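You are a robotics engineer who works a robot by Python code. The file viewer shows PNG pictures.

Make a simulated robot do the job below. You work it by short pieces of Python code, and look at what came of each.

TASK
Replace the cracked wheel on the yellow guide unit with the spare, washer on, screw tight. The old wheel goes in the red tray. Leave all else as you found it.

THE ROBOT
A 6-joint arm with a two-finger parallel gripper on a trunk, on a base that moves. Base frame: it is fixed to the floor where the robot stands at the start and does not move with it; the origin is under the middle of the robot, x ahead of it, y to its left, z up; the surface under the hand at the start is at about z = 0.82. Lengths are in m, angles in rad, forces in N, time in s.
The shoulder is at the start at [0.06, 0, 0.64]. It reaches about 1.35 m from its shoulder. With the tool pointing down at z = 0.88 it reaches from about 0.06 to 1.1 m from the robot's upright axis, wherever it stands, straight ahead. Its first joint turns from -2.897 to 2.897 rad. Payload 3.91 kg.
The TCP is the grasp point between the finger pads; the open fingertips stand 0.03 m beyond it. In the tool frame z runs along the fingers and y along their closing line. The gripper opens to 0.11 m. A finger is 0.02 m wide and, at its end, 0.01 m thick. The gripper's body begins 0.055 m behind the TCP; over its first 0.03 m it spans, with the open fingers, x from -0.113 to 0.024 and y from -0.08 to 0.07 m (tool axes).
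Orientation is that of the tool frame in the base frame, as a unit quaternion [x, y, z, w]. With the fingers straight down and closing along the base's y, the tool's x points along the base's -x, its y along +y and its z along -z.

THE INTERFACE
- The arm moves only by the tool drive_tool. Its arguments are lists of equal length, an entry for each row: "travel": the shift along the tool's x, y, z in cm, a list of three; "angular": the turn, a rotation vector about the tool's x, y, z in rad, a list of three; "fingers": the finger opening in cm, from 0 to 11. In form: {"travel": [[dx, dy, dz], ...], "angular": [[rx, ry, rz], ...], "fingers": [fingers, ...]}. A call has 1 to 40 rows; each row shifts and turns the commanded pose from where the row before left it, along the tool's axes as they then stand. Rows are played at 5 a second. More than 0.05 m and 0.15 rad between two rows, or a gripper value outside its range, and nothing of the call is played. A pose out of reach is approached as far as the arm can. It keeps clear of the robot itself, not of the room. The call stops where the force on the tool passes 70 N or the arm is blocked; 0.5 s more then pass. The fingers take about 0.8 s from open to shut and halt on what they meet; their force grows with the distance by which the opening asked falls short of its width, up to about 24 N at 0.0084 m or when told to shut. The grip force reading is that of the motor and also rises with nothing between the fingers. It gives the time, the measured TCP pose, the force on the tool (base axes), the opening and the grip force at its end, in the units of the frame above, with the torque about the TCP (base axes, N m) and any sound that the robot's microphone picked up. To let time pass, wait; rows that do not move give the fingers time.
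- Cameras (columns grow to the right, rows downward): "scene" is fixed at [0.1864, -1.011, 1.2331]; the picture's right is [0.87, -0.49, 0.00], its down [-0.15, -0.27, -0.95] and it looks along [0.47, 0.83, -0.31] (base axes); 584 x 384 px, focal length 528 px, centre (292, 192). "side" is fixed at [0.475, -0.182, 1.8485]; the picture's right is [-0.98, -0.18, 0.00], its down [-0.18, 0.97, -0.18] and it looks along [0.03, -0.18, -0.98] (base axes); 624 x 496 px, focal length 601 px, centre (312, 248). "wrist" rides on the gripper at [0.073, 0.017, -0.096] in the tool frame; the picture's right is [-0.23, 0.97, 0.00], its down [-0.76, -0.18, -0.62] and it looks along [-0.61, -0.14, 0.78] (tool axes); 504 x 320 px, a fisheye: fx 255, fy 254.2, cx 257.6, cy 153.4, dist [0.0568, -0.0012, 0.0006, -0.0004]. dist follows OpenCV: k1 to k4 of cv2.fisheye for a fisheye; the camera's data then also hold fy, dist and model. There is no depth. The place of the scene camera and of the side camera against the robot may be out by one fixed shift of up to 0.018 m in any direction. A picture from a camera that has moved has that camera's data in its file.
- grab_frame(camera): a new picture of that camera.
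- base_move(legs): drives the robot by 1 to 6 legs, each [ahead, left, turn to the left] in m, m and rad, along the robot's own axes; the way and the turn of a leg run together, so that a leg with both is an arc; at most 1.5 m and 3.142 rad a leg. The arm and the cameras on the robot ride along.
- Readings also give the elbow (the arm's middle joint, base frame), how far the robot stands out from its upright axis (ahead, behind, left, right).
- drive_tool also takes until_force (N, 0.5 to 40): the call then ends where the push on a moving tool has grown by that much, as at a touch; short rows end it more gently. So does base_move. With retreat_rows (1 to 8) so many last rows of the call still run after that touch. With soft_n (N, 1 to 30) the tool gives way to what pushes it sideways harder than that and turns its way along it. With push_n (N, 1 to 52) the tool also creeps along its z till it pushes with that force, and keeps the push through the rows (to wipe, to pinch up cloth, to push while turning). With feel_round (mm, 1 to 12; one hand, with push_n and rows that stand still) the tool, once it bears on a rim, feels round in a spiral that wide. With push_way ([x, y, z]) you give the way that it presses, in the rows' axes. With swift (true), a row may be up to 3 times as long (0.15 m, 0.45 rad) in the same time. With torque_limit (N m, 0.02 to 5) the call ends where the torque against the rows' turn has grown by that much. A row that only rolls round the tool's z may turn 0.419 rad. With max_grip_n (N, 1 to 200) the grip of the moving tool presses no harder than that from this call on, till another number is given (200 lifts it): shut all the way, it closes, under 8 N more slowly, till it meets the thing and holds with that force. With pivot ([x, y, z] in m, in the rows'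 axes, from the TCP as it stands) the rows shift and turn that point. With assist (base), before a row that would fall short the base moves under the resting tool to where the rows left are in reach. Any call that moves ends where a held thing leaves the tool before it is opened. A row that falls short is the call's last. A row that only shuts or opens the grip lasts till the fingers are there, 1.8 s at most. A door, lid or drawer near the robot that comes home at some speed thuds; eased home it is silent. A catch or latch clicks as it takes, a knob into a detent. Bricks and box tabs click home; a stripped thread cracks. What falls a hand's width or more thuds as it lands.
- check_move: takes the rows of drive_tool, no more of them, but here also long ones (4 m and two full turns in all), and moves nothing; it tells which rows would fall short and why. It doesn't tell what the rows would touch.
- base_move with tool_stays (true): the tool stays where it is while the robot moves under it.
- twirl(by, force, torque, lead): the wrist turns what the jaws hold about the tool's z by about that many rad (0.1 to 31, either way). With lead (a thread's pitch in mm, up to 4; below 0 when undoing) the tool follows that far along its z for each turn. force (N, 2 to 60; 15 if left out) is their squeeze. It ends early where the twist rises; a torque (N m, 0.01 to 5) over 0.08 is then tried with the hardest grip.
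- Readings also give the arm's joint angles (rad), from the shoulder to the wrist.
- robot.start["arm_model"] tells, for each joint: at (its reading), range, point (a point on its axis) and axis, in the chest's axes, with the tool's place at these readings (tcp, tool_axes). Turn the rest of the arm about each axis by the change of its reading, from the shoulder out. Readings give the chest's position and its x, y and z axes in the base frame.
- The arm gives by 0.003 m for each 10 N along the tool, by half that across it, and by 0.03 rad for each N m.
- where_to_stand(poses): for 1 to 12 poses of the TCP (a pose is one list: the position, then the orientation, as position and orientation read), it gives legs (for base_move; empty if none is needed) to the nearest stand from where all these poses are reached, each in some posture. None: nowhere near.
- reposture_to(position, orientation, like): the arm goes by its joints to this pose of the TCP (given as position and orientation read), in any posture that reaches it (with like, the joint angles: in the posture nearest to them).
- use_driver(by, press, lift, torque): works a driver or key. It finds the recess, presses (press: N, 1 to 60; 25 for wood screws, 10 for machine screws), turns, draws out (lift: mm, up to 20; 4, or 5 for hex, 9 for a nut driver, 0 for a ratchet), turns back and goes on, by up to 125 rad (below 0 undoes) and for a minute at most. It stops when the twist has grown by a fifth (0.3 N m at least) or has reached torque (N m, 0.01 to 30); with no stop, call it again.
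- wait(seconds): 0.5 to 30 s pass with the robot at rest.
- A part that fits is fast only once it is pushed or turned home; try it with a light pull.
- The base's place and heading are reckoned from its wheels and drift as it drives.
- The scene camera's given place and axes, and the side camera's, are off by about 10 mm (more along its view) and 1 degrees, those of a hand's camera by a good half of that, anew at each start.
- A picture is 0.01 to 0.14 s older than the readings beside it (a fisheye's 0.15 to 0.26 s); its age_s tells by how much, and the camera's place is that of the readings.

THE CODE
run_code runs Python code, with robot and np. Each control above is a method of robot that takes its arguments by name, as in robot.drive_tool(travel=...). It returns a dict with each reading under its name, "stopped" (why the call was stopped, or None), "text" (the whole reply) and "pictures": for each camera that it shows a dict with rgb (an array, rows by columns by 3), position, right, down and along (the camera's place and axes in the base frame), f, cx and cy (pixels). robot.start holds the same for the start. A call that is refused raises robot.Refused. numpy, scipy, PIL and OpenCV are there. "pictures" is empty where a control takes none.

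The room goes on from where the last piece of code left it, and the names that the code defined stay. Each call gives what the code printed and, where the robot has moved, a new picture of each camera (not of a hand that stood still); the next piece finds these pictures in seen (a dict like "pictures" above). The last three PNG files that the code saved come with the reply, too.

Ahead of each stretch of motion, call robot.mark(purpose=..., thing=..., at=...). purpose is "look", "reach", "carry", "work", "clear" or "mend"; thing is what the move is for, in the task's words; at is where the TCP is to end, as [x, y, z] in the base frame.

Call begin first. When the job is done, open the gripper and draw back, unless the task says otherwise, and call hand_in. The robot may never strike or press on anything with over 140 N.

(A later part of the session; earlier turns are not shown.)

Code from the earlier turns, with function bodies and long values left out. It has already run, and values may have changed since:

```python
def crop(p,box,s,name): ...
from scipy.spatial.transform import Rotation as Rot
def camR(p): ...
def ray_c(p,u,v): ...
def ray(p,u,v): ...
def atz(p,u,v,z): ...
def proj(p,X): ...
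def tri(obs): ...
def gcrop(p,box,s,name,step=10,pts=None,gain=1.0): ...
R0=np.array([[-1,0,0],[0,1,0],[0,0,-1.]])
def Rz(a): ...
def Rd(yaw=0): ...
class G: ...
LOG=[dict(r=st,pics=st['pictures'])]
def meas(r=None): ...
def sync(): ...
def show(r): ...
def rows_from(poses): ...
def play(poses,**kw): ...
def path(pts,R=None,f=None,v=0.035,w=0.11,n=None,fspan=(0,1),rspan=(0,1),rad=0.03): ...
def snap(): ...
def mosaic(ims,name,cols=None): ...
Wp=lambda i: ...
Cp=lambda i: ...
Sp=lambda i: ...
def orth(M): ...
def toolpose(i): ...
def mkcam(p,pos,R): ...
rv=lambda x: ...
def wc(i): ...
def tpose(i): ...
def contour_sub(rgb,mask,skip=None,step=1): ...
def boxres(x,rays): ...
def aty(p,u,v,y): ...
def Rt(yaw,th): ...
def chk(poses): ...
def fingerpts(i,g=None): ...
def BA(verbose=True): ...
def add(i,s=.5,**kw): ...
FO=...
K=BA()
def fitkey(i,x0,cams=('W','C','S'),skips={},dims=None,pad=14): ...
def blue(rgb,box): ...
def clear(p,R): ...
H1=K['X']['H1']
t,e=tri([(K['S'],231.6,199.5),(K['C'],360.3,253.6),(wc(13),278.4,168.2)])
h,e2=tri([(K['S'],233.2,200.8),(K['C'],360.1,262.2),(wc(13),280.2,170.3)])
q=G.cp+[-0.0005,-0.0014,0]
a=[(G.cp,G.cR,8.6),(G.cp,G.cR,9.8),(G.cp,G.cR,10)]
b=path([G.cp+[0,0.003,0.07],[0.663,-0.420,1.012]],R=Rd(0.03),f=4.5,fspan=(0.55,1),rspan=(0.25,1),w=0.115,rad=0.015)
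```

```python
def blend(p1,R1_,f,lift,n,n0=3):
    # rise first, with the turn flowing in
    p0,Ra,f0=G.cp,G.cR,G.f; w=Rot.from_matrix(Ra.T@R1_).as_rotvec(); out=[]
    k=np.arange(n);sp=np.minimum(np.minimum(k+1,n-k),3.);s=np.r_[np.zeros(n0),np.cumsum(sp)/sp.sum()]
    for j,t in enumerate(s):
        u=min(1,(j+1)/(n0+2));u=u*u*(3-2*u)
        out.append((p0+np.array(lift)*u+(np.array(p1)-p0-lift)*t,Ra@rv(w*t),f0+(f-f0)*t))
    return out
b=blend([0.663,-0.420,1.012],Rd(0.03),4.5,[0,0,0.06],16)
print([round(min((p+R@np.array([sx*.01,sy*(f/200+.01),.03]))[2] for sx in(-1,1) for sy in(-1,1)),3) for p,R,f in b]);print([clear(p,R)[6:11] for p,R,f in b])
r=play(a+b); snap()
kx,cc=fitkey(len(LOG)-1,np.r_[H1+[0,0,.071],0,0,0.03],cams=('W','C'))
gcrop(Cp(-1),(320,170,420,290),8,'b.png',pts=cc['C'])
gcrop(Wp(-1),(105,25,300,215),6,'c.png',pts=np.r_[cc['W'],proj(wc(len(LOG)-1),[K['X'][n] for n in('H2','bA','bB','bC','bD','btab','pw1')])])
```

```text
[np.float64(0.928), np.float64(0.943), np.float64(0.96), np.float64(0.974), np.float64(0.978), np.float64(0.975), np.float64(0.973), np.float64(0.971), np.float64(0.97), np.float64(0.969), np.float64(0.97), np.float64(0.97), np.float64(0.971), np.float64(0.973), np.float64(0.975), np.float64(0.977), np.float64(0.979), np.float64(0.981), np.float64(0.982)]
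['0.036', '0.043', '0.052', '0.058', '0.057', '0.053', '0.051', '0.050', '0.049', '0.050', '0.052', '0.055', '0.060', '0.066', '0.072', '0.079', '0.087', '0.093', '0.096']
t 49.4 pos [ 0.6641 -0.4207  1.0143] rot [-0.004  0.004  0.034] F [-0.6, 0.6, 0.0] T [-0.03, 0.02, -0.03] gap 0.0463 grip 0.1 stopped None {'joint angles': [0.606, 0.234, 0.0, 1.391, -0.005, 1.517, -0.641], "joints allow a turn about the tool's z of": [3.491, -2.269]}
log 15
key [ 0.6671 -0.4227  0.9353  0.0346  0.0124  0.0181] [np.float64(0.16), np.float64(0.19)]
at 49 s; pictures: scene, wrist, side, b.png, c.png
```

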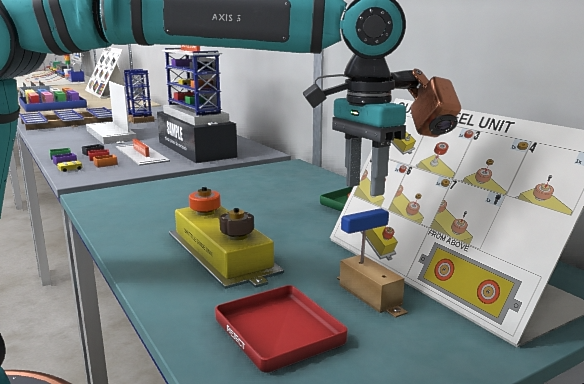

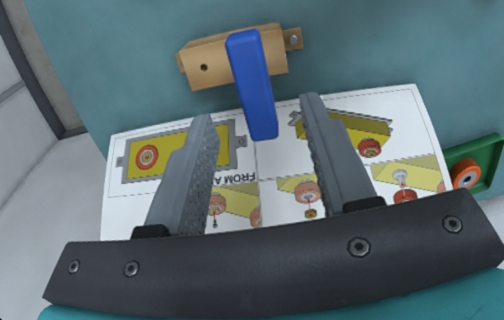

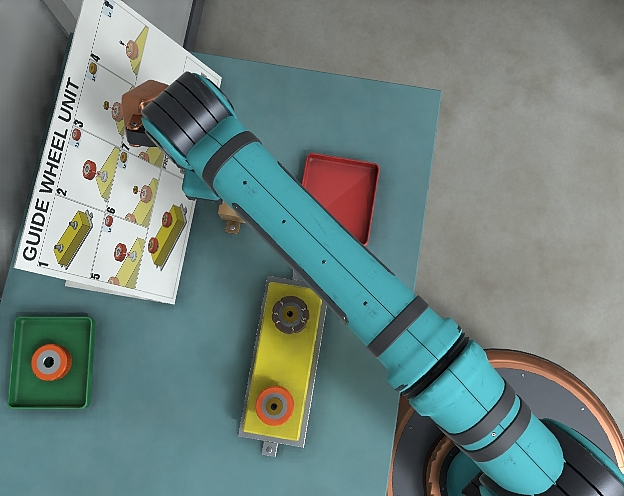

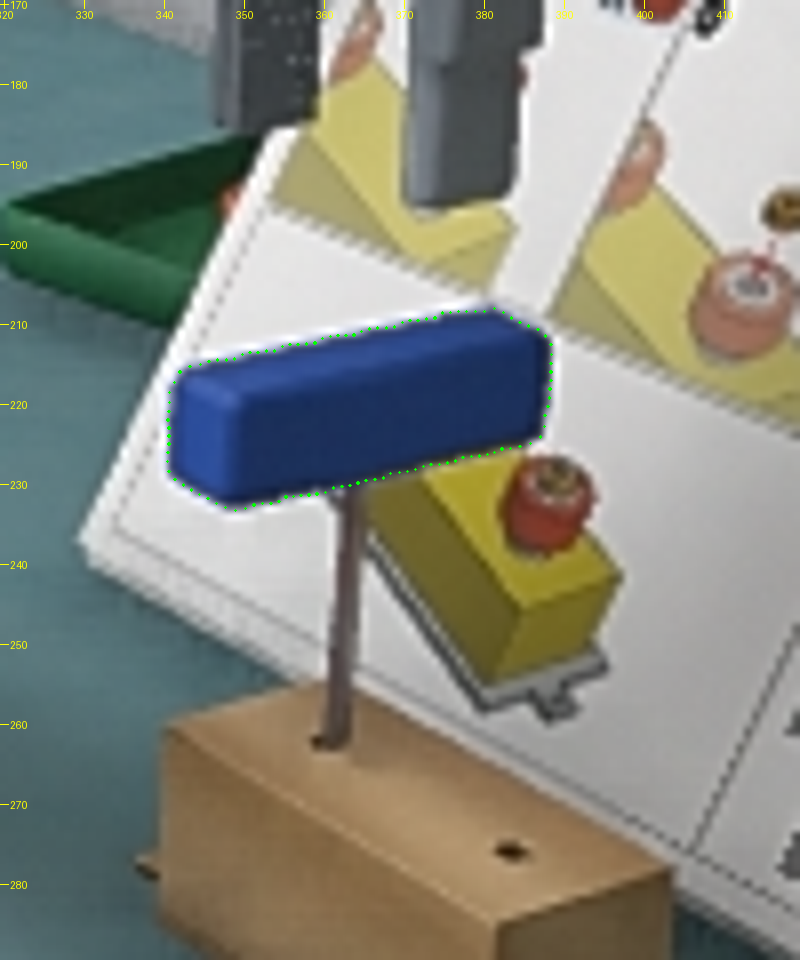

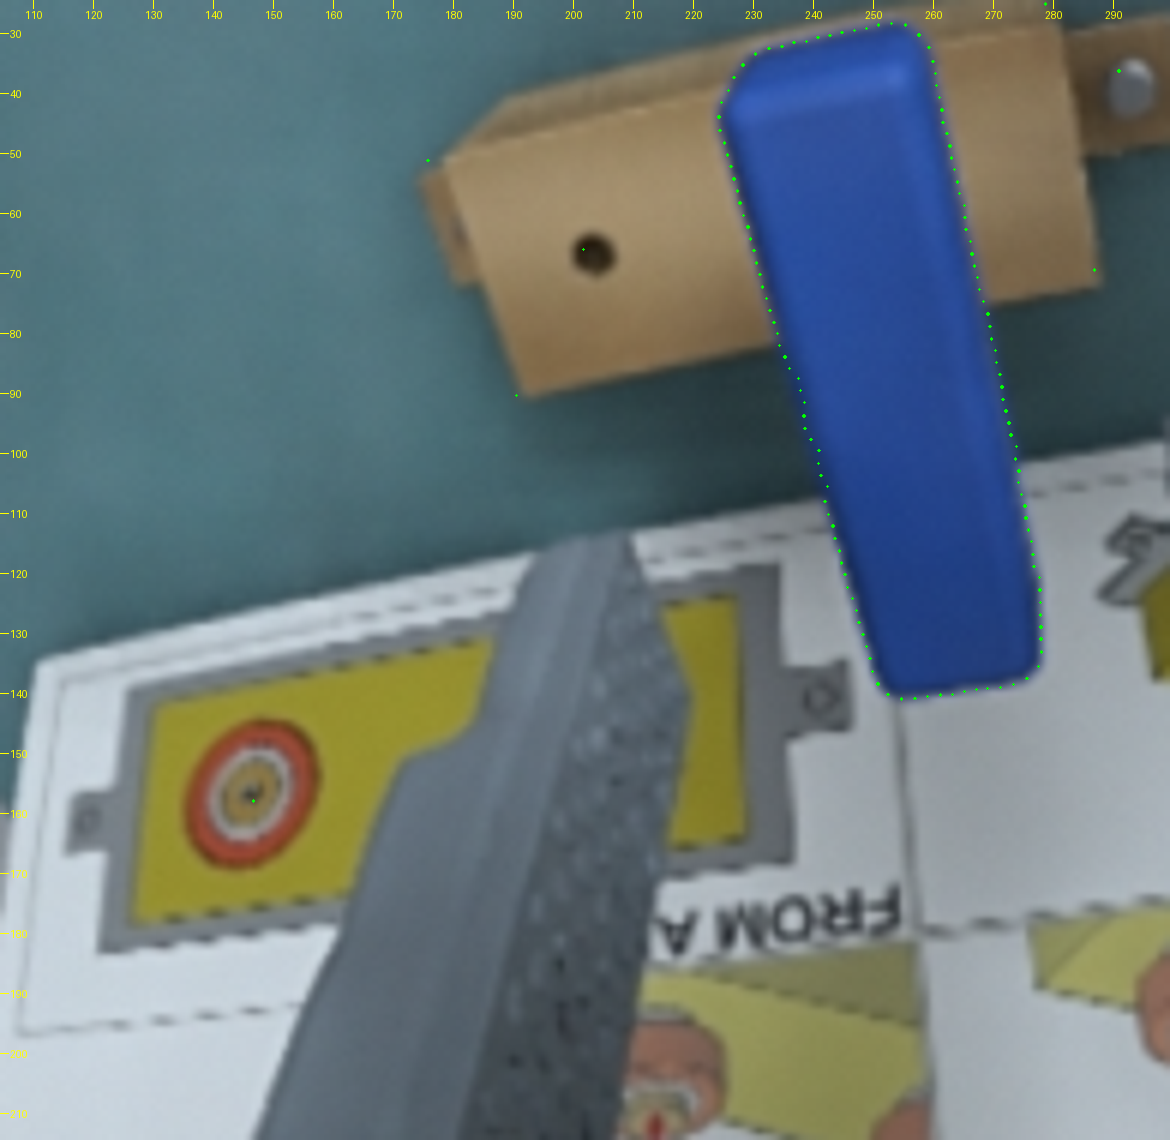

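```python
add(15,H2=(203.4,66.8),bA=(178.3,50.6),bB=(192,91),bD=(288,72.2),btab=(293,39.2),pw1=(146.3,156.7),pt1=(119,161.3),pt2=(241.2,140.9))
add(13,H1=(280.2,170.3),btab=(288.3,209.6),pw1=(187.3,58.5),bC=(306,191),bD=(261,198.3))
FO+=[('W',15,'L+',209.7,112.9),('W',15,'L-',219.8,140),('C',15,'R+',349.2,186.6),('C',15,'L+',369.6,194),('C',15,'Lo-',383.7,194.3)]
K=BA()
for i in K['T']: print(i,K['T'][i][0]-toolpose(i)[0],Rot.from_matrix(K['T'][i][1]@toolpose(i)[1].T).as_rotvec())
kx,cc=fitkey(15,np.r_[H1+[0,0,.071],0,0,0.03],cams=('W','C'))
```

```text
cost 60.92437174572606 248
mount [-0.004  -0.0022  0.0076 -0.0029  0.0074 -0.0024] [0.0004 0.0003 0.0007 0.0022 0.0018 0.0015]
C [ 0.0048 -0.0126 -0.0116  0.0067  0.009   0.0008] S [ 0.0057 -0.0068  0.0002  0.001  -0.0024 -0.0121] fg [0.0093 0.0007 0.0303 0.0099]
H2 [ 0.6648 -0.4751  0.8639] [0.0004 0.0004 0.0007]
H1 [ 0.6632 -0.42    0.8639] [0.0005 0.0005 0.0008]
bA [ 0.6438 -0.4954  0.8639] [0.0005 0.0005 0.0008]
bB [ 0.6876 -0.4944  0.8639] [0.0005 0.0005 0.0008]
bC [ 0.6406 -0.3959  0.8638] [0.0004 0.0004 0.0008]
bD [ 0.685  -0.3948  0.8639] [0.0005 0.0004 0.0008]
bC0 [ 0.6409 -0.3959  0.8198] [0.0005 0.0005 0.0012]
btab [ 0.6623 -0.3829  0.8241] [0.0005 0.0004 0.0011]
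pw1 [ 0.7631 -0.5837  0.863 ] [0.0007 0.0007 0.0009]
pw2 [ 0.7605 -0.5018  0.8634] [0.0006 0.0006 0.0009]
pt1 [ 0.7639 -0.629   0.8633] [0.0008 0.0008 0.001 ]
pt2 [ 0.7587 -0.4567  0.8637] [0.0007 0.0005 0.001 ]
spare [ 0.9037 -0.0995  0.8464] [0.0013 0.0008 0.0016]
sc_old [ 0.5279 -0.2484  0.9249] [0.0005 0.0007 0.0007]
sc_good [ 0.524  -0.1092  0.9249] [0.0006 0.0009 0.0007]
bcorner [ 0.7294 -0.2325  0.8236] [0.001  0.0009 0.0012]
utab [ 0.5305 -0.3264  0.8252] [0.0008 0.0008 0.0014]
ktip [ 0.4617 -0.3515  0.9417] [0.0007 0.0009 0.0007]
[('bcorner', 'C', array([-0.6,  1. ])), ('btab', 15, array([-0.4, -0.9]))]
0 [0.     0.0001 0.    ] [ 0.0006 -0.0008  0.0001]
1 [-0.0002 -0.0001 -0.0004] [-0.0007  0.0002  0.0004]
2 [0.0001 0.001  0.0006] [ 0.0024  0.0004 -0.0003]
3 [ 0.0005 -0.0001 -0.0003] [ 0.0005 -0.0007 -0.0008]
4 [ 0.0004 -0.0001 -0.0002] [ 0.0005 -0.0002 -0.0022]
6 [-0.     -0.0001 -0.0001] [ 0.0006  0.0003 -0.0007]
8 [ 0.0003 -0.0001  0.0004] [ 0.0013 -0.0015 -0.0014]
13 [-0.0004  0.0002  0.0003] [-0.0005  0.0003 -0.0004]
15 [-0.0009 -0.0005 -0.0001] [-0.0038  0.0022  0.0129]
key [ 0.666  -0.4234  0.9353  0.0298  0.0212  0.0324] [np.float64(0.15), np.float64(0.17)]
at 49 s; pictures: none, as the robot has not moved
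```

```python
G.cp,G.cR=K['T'][15]
Rk=rv([0.0,0.026,0.032])@R0
pk=np.array([0.6657,-0.4203,0.9353])
robot.mark(purpose='reach',thing='hex key',at=pk.tolist())
r=play(path([pk+[0.001,0,0.05],pk],R=Rk,rspan=(0,.6),v=0.02))
r=play([(G.cp,G.cR,0)]*3); snap()
robot.mark(purpose='carry',thing='hex key',at=[0.528,-0.248,1.043])
r=play(path([[0.6632,-0.4201,0.945],[0.6632,-0.4201,1.0]],R=Rd(0.032),rspan=(0,.15),v=0.005,rad=0.003),until_force=6); snap()
mosaic([gcrop(Cp(-2),(320,160,420,290),7,None),gcrop(Cp(-1),(320,160,420,290),7,None)],'a.png')
mosaic([gcrop(Wp(-2),(170,40,330,230),4,None),gcrop(Wp(-1),(170,40,330,230),4,None)],'b.png')
```

```text
t 51.0 pos [ 0.6658 -0.4182  0.9353] rot [0.    0.022 0.018] F [0.0, 0.9, 0.5] T [-0.03, 0.01, 0.01] gap 0.0463 grip 0.0 stopped None {'joint angles': [0.602, 0.246, 0.0, 1.518, -0.01, 1.389, -0.616], "joints allow a turn about the tool's z of": [3.491, -2.269]}
t 51.9 pos [ 0.6662 -0.4183  0.935 ] rot [0.    0.026 0.018] F [-1.8, 0.7, 0.2] T [-0.02, 0.11, 0.02] gap 0.0214 grip 24.2 stopped None {'mean force': [-0.62, -0.35, -0.26], 'joint angles': [0.6, 0.248, 0.0, 1.517, -0.012, 1.393, -0.616], "joints allow a turn about the tool's z of": [3.491, -2.269]}
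log 16
t 55.6 pos [ 0.6638 -0.4186  0.9979] rot [ 0.004 -0.004  0.016] F [0.2, -0.3, -0.9] T [-0.01, -0.01, -0.01] gap 0.0214 grip 23.9 stopped None {'joint angles': [0.607, 0.23, 0.0, 1.424, 0.005, 1.484, -0.625], "joints allow a turn about the tool's z of": [3.491, -2.269]}
log 17
at 56 s; pictures: scene, wrist, side, a.png, b.png
```

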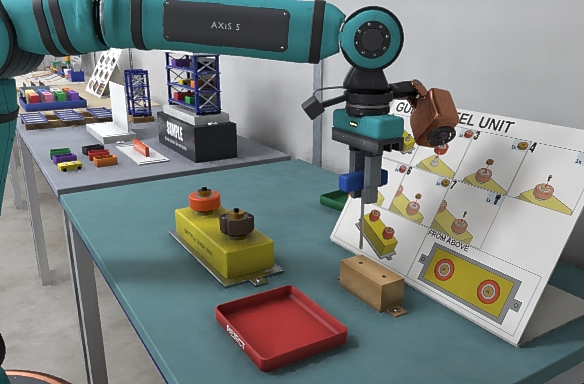

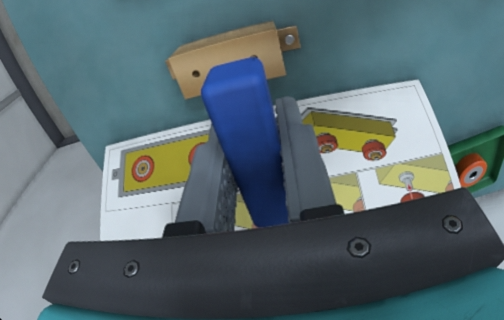

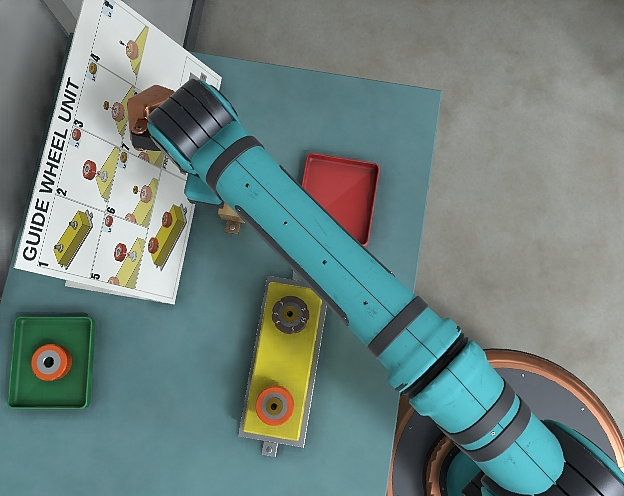

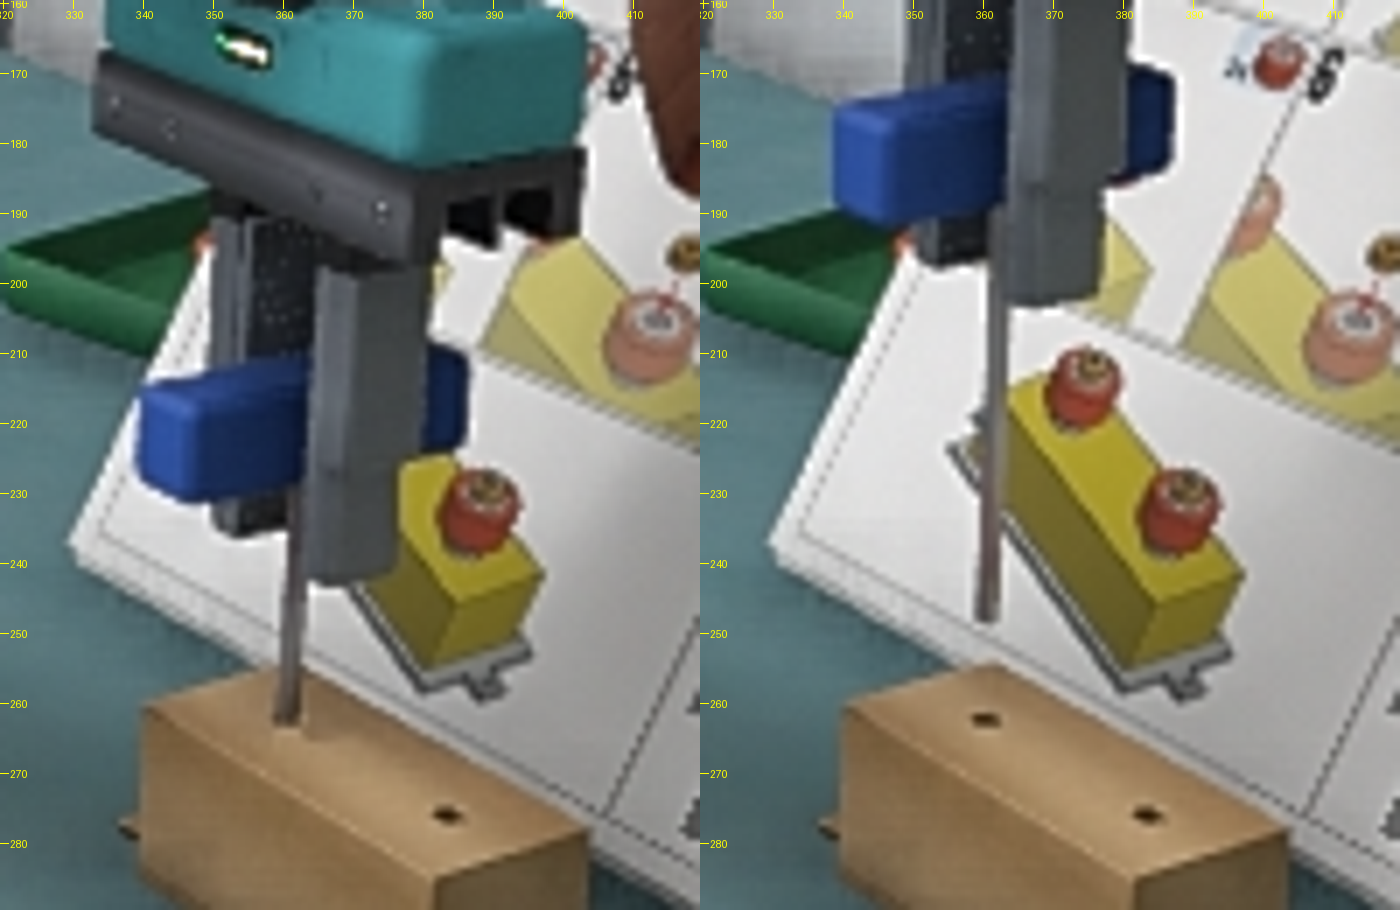

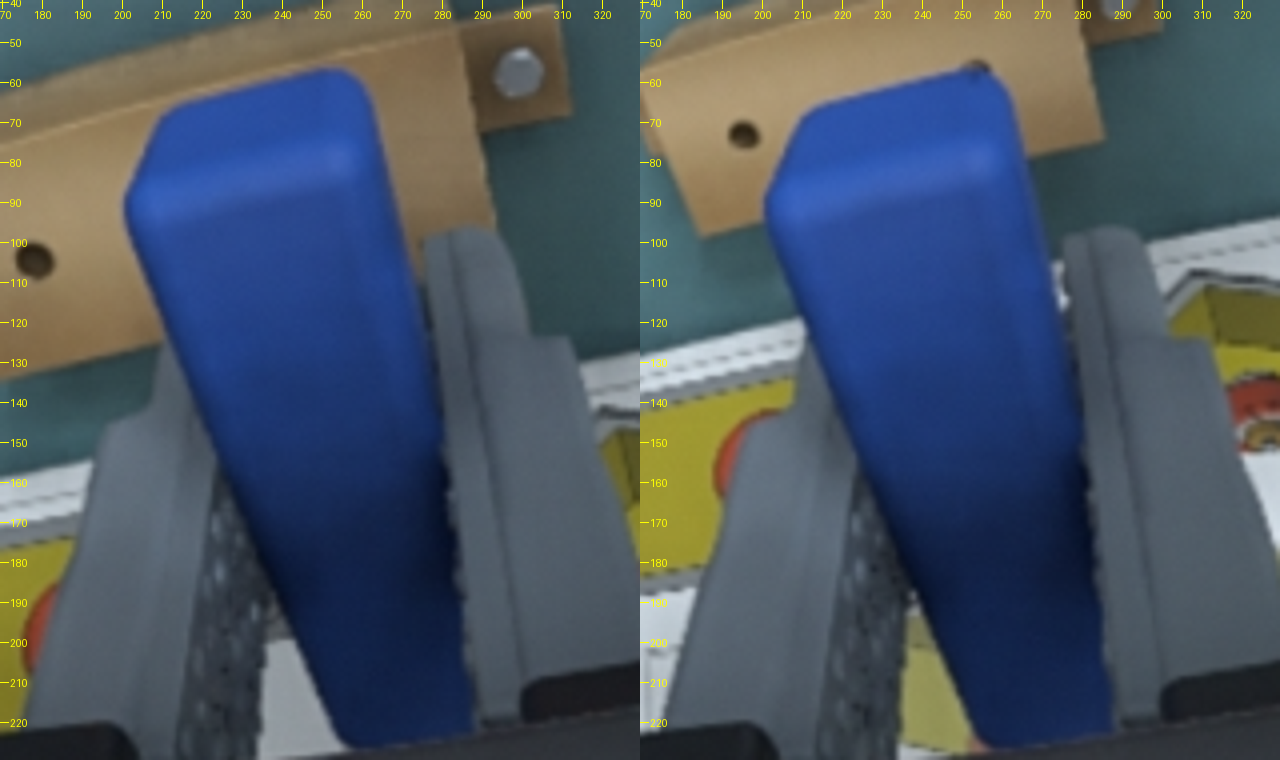

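```python
KH=(G.cp.copy(),G.cR.copy(),meas())
r=play(path([[0.650,-0.405,1.056],[0.531,-0.270,1.052]],v=0.018,rad=0.04)); snap()
i=len(LOG)-1
gcrop(Wp(i),(220,0,420,130),6,'a.png',pts=proj(wc(i),[K['X']['sc_old'],K['X']['sc_good']]))
p,R=tpose(i)
gcrop(Cp(i),(205,115,285,235),9,'b.png',pts=np.r_[proj(K['C'],[p+R[:,2]*t for t in np.linspace(0.04,0.1115,5)]),proj(K['C'],fingerpts(i))])
```

```text
t 59.1 pos [ 0.5341 -0.2671  1.0491] rot [ 0.004 -0.004  0.016] F [-0.5, 0.1, -1.0] T [-0.03, -0.01, 0.01] gap 0.0214 grip 23.6 stopped None {'joint angles': [0.515, -0.093, 0.0, 1.709, 0.005, 1.524, -0.532], "joints allow a turn about the tool's z of": [3.491, -2.443]}
log 18
at 59 s; pictures: scene, wrist, side, a.png, b.png
```

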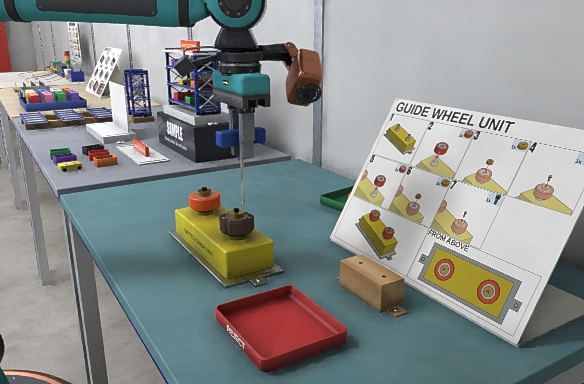

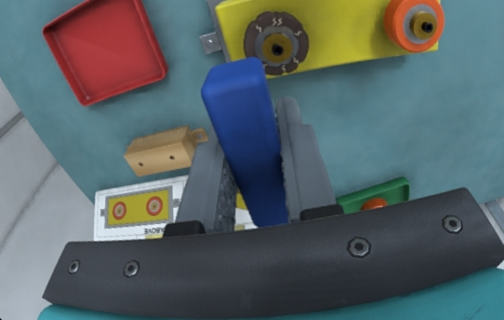

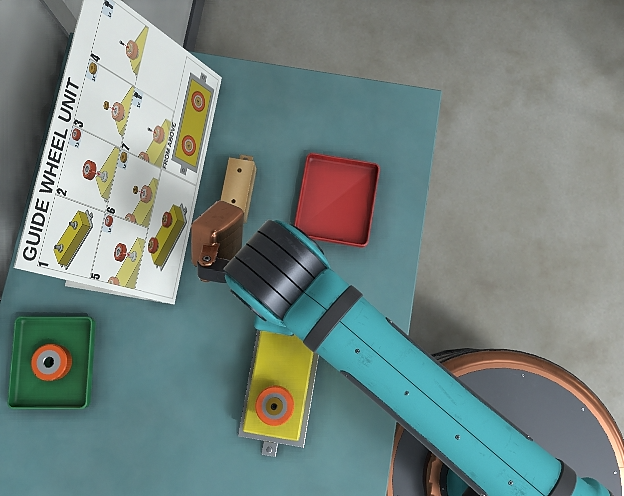

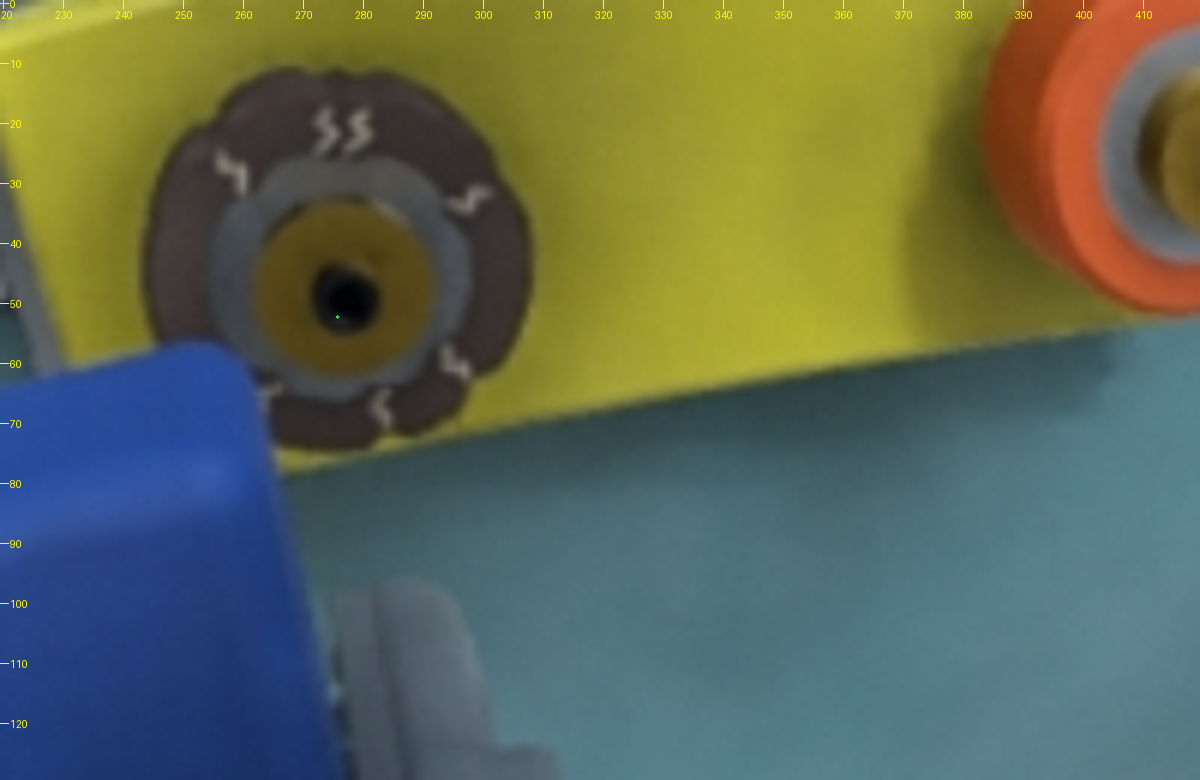

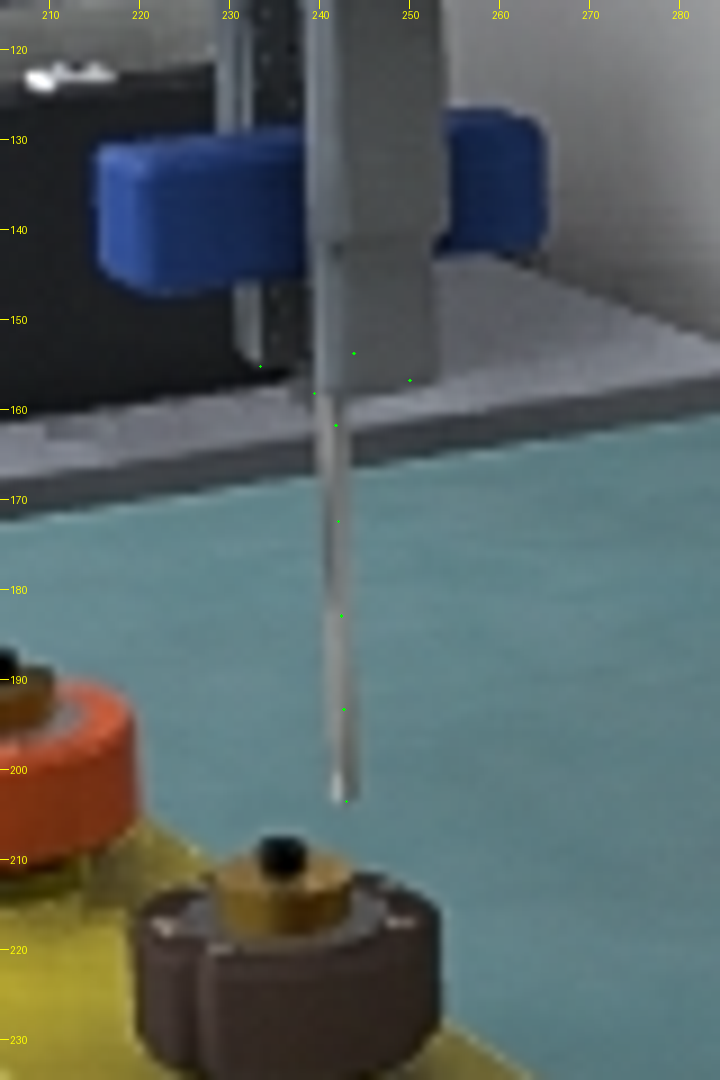

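```python
gcrop(Wp(18),(95,20,235,235),5,'a.png',pts=proj(wc(18),[K['X'][n] for n in('H1','H2','bA','bB','utab','pw1','pw2')]))
mosaic([gcrop(Wp(18),(255,25,300,70),14,None,5,gain=2),gcrop(Wp(18),(400,0,450,55),12,None,5,gain=2,pts=proj(wc(18),K['X']['sc_good'])),gcrop(Cp(18),(222,190,252,222),20,None,5,gain=1.5)],'b.png')
```

```text
at 59 s; pictures: a.png, b.png
```

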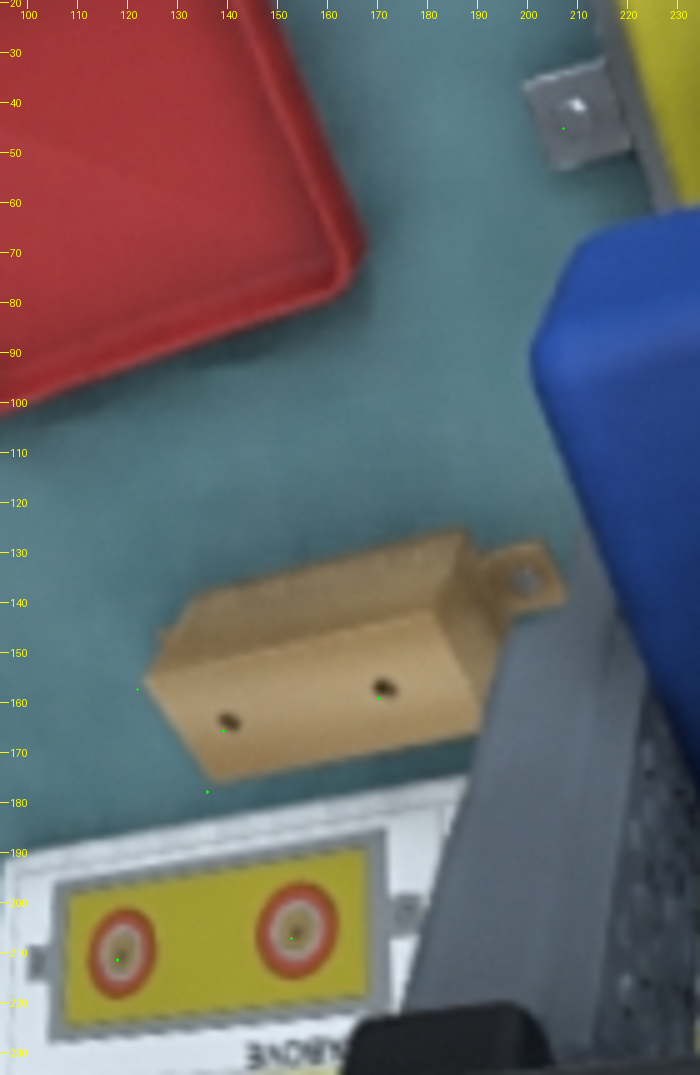

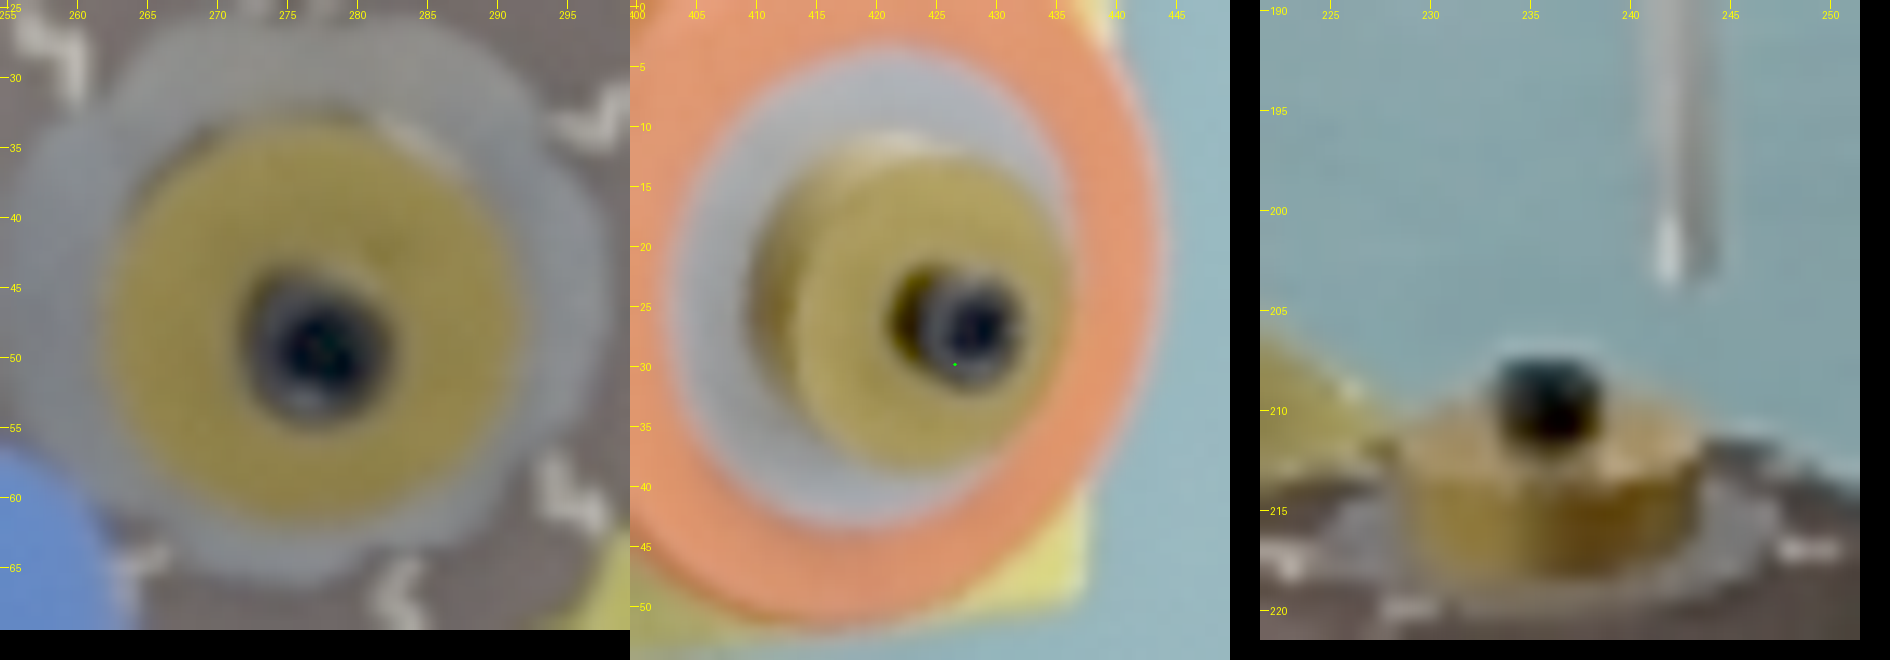

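```python
add(18,s=.4,H2=(140.2,163.8),H1=(171.4,157.1),bA=(122.8,155.6),bB=(137,176),utab=(209.2,42.3),pw1=(118.9,210),pw2=(153.7,205.8),btab=(199.5,135.3),sc_old=(277.4,49.8),sc_good=(428.2,27.3))
FO+=[('C',18,'Lo-',253,157.3),('C',18,'R+',233.5,155.4)]
K=BA()
p,R=K['T'][18];print(p,Rot.from_matrix(R@R0.T).as_rotvec())
def tipfit(i,u,v,y=0):
    p,R=tpose(i);o,d=ray(K['C'],u,v);o=R.T@(o-p);d=R.T@d;return o+d*(y-o[1])/d[1]
tt=tipfit(18,242.6,203.2);print('tip in tool',tt,'world',p+R@tt)
kx,cc=fitkey(18,np.r_[p,0,0,0.03],cams=('W','C'),skips={'W':lambda u,v:v>150,'C':lambda u,v:u>237})
print(R.T@(kx[:3]-p),R.T@(kx[:3]-rv(kx[3:])[:,2]*.1115-p))
```

```text
cost 74.79191617075493 272
mount [-0.0039 -0.0021  0.0078 -0.0045  0.0073 -0.0016] [0.0004 0.0003 0.0006 0.0021 0.0017 0.0015]
C [ 0.0056 -0.0124 -0.0117  0.0066  0.0083  0.0011] S [ 0.0053 -0.0073  0.0011  0.0001 -0.0029 -0.0117] fg [0.0093 0.0007 0.0303 0.0098]
H2 [ 0.6648 -0.475   0.8639] [0.0004 0.0004 0.0007]
H1 [ 0.6632 -0.4198  0.8638] [0.0005 0.0004 0.0007]
bA [ 0.6438 -0.4952  0.8638] [0.0004 0.0005 0.0007]
bB [ 0.6875 -0.4942  0.8638] [0.0005 0.0005 0.0007]
bC [ 0.6407 -0.3957  0.8637] [0.0004 0.0004 0.0007]
bD [ 0.685  -0.3946  0.8638] [0.0005 0.0004 0.0007]
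bC0 [ 0.641  -0.3957  0.8198] [0.0005 0.0005 0.0012]
btab [ 0.6624 -0.3827  0.8235] [0.0005 0.0004 0.001 ]
pw1 [ 0.763  -0.5835  0.8631] [0.0007 0.0007 0.0009]
pw2 [ 0.7605 -0.5017  0.8636] [0.0006 0.0006 0.0009]
pt1 [ 0.7638 -0.6288  0.8633] [0.0008 0.0008 0.0009]
pt2 [ 0.7586 -0.4566  0.8638] [0.0007 0.0005 0.0009]
spare [ 0.9039 -0.0993  0.8468] [0.0013 0.0008 0.0015]
sc_old [ 0.5278 -0.248   0.9249] [0.0004 0.0005 0.0006]
sc_good [ 0.5238 -0.1088  0.9249] [0.0005 0.0007 0.0006]
bcorner [ 0.7295 -0.2322  0.8236] [0.001  0.0009 0.0012]
utab [ 0.5302 -0.3252  0.8243] [0.0006 0.0006 0.0014]
ktip [ 0.4616 -0.3513  0.9416] [0.0007 0.0009 0.0007]
[('bcorner', 'C', array([-0.5,  0.9])), ('btab', 15, array([-0.4, -1. ]))]
[ 0.534  -0.2673  1.0498] [ 0.002  -0.0068  0.015 ]
tip in tool [0.0025 0.     0.1108] world [ 0.5322 -0.2671  0.939 ]
key [ 0.533  -0.267   1.0515 -0.002  -0.0217  0.0267] [np.float64(0.17), np.float64(0.29)]
[ 0.001   0.0004 -0.0018] [-0.0007 -0.0001  0.1097]
at 59 s; pictures: none, as the robot has not moved
```

```python
SC=K['X']['sc_old'].copy()
G.cp,G.cR=K['T'][18]
d=SC+[0,0,0.005]-(G.cp+G.cR@np.array([0.002,0,0.1105]))
r=play(path([G.cp+d*[1,1,.5],G.cp+d],v=0.012,rad=0.004)); snap()
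i=len(LOG)-1
mosaic([gcrop(Wp(i),(215,5,295,85),8,None,5,gain=1.8,pts=proj(wc(i),SC)),gcrop(Cp(i),(222,190,252,222),20,None,5,gain=1.5,pts=proj(K['C'],SC+[0,0,.005]))],'b.png')
```

```text
t 60.4 pos [ 0.5287 -0.2463  1.041 ] rot [ 0.004 -0.004  0.016] F [-0.7, 0.8, -0.4] T [-0.01, -0.02, 0.02] gap 0.0214 grip 24.3 stopped None {'joint angles': [0.487, -0.117, 0.0, 1.747, 0.005, 1.508, -0.504], "joints allow a turn about the tool's z of": [3.491, -2.443]}
log 19
at 60 s; pictures: scene, wrist, side, b.png
```

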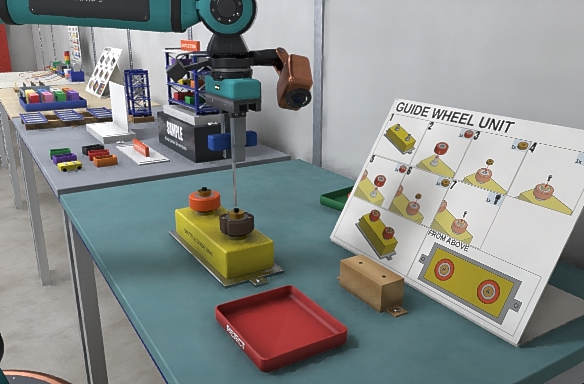

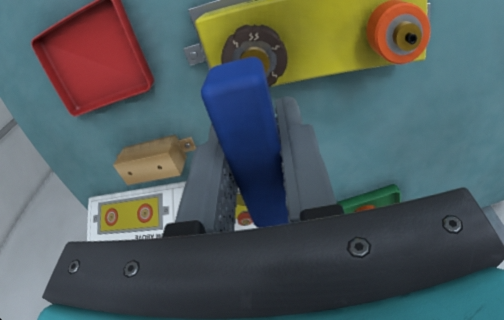

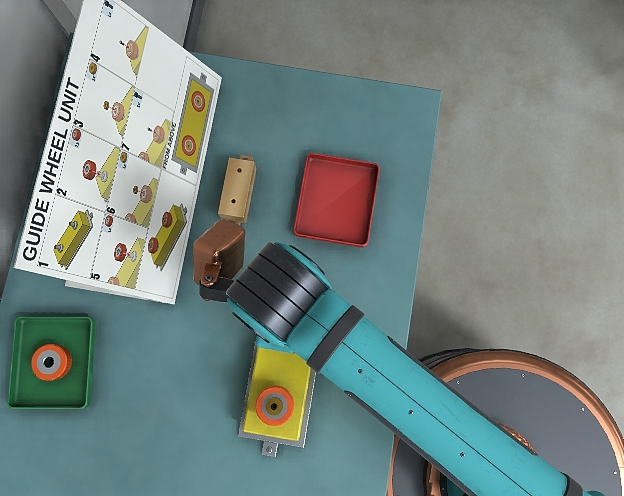

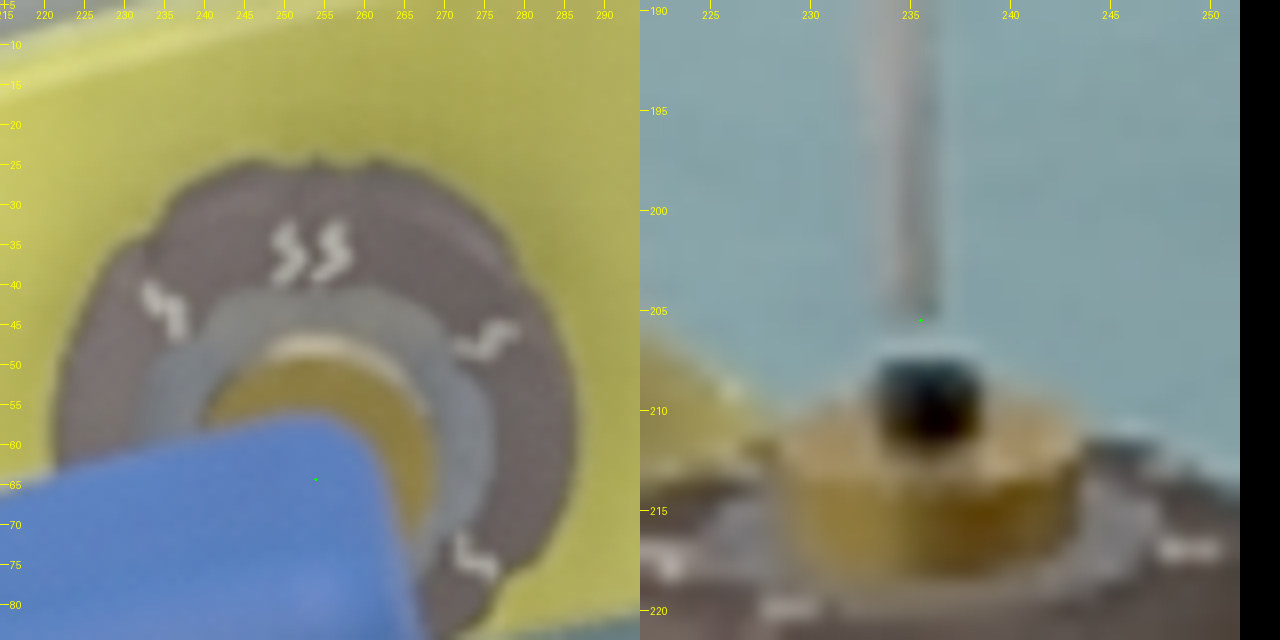

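```python
TC=lambda:mkcam(Wp(0),K['mt'],K['mr'])   # hand camera in tool axes
s_t=atz(TC(),254.3,65,0.1158);print('screw in tool',s_t)
p,R=tpose(19)
dy=s_t[1]; o,d=ray(K['C'],235.7,205.5);n=np.array([d[1],-d[0]]);n/=np.linalg.norm(n);side=0.9*np.linalg.norm(SC-o)/527.5
dx=(side-n[1]*dy)/n[0];print(dx,dy)
assert abs(dx)<.003 and abs(dy)<.003
robot.mark(purpose='work',thing='screw of the cracked wheel',at=(G.cp+[dx,dy,-0.008]).tolist())
r=play([(G.cp+[dx,dy,0],G.cR,0)]); snap()
DP=(G.cp.copy(),G.cR.copy(),meas())
r=robot.use_driver(by=-31.4,press=10,lift=5);G.last=r;sync();print(r['text']);snap()
mosaic([gcrop(Cp(-2),(222,190,252,222),20,None,5,gain=1.5),gcrop(Cp(-1),(222,190,252,222),20,None,5,gain=1.5)],'b.png')
```

```text
screw in tool [ 0.0008 -0.0018  0.1158]
0.0008984763584907671 -0.0017692900926316313
t 61.4 pos [ 0.5287 -0.2479  1.0407] rot [ 0.004 -0.004  0.016] F [0.2, 0.0, -0.5] T [0.02, 0.0, -0.02] gap 0.0214 grip 23.8 stopped None {'joint angles': [0.49, -0.113, 0.0, 1.745, 0.005, 1.508, -0.508], "joints allow a turn about the tool's z of": [3.491, -2.443]}
log 20
time_s: 123.5
position: [0.5259, -0.249, 1.041]
orientation: [0.78, -0.625, -0.006, -0.009]
force: [1.0, 0.2, -1.2]
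torque: [-0.01, -0.03, -0.01]
finger_gap: 0.0213
grip_force: 24.3
joint angles: [0.499, -0.113, 0.0, 1.745, 0.021, 1.517, -2.292]
elbow: [0.042, 0.0046, 1.2326]
robot x, y, heading: [-0.0015, 0.0004, 0.003]
stands out: [0.597, 0.305, 0.305, 0.353]
chest position: [0.0621, -0.0011, 0.6396]
chest axes: [[1.0, 0.0, -0.0023], [0.0, 1.0, 0.0007], [0.0023, -0.0007, 1.0]]
turned: -13.334
log 21
at 124 s; pictures: scene, wrist, side, b.png
```

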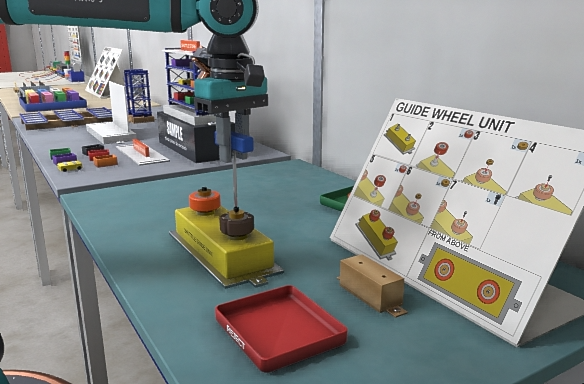

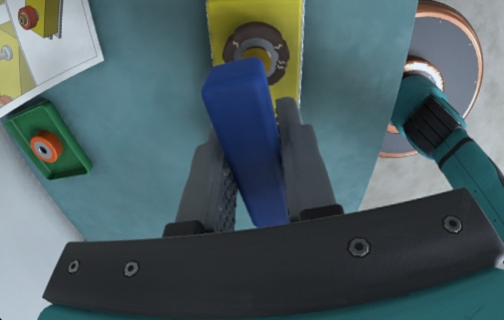

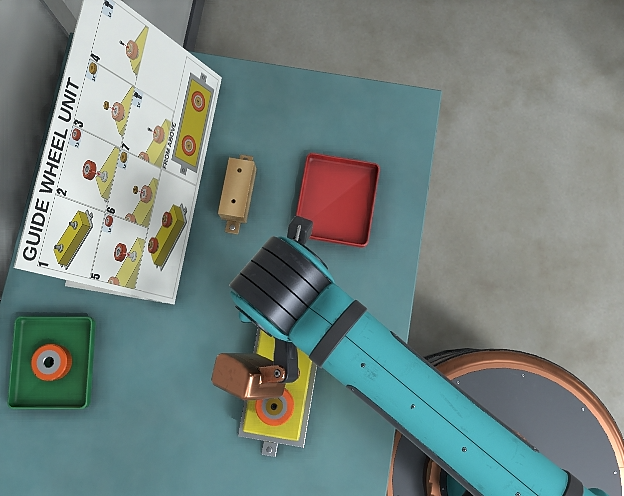

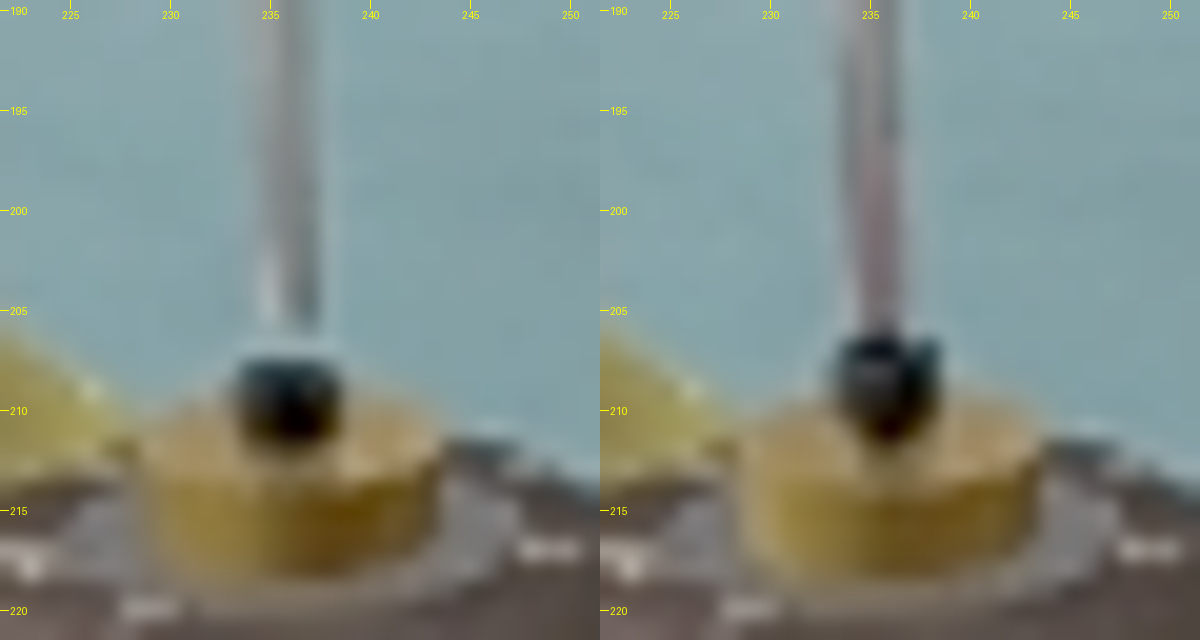

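```python
H1=K['X']['H1'].copy();H2=K['X']['H2'].copy()
G.cp,G.cR=toolpose(21)
robot.mark(purpose='carry',thing='hex key',at=[0.664,-0.420,0.936])
r=play(path([G.cp+[0,0,0.022],[0.655,-0.408,1.05],[0.6642,-0.4195,0.986]],R=Rd(0.022),rspan=(0.08,.85),v=0.018,w=0.13,rad=0.035)); snap()
i=len(LOG)-1
mosaic([gcrop(Wp(i),(105,10,305,200),5,None,pts=proj(wc(i),[K['X'][n] for n in('H1','H2','bA','bB','bC','bD','btab','pw1')])),gcrop(Cp(i),(345,230,375,270),22,None,5,pts=proj(K['C'],[H1,H1+[0,0,.011]]))],'b.png')
```

```text
t 128.0 pos [ 0.6653 -0.4191  0.988 ] rot [-0.004  0.     0.02 ] F [-1.1, 0.6, -0.8] T [-0.02, 0.0, -0.01] gap 0.0213 grip 24.4 stopped None {'joint angles': [0.607, 0.232, 0.0, 1.442, -0.002, 1.459, -0.627], "joints allow a turn about the tool's z of": [3.491, -2.269]}
log 22
at 128 s; pictures: scene, wrist, side, b.png
```

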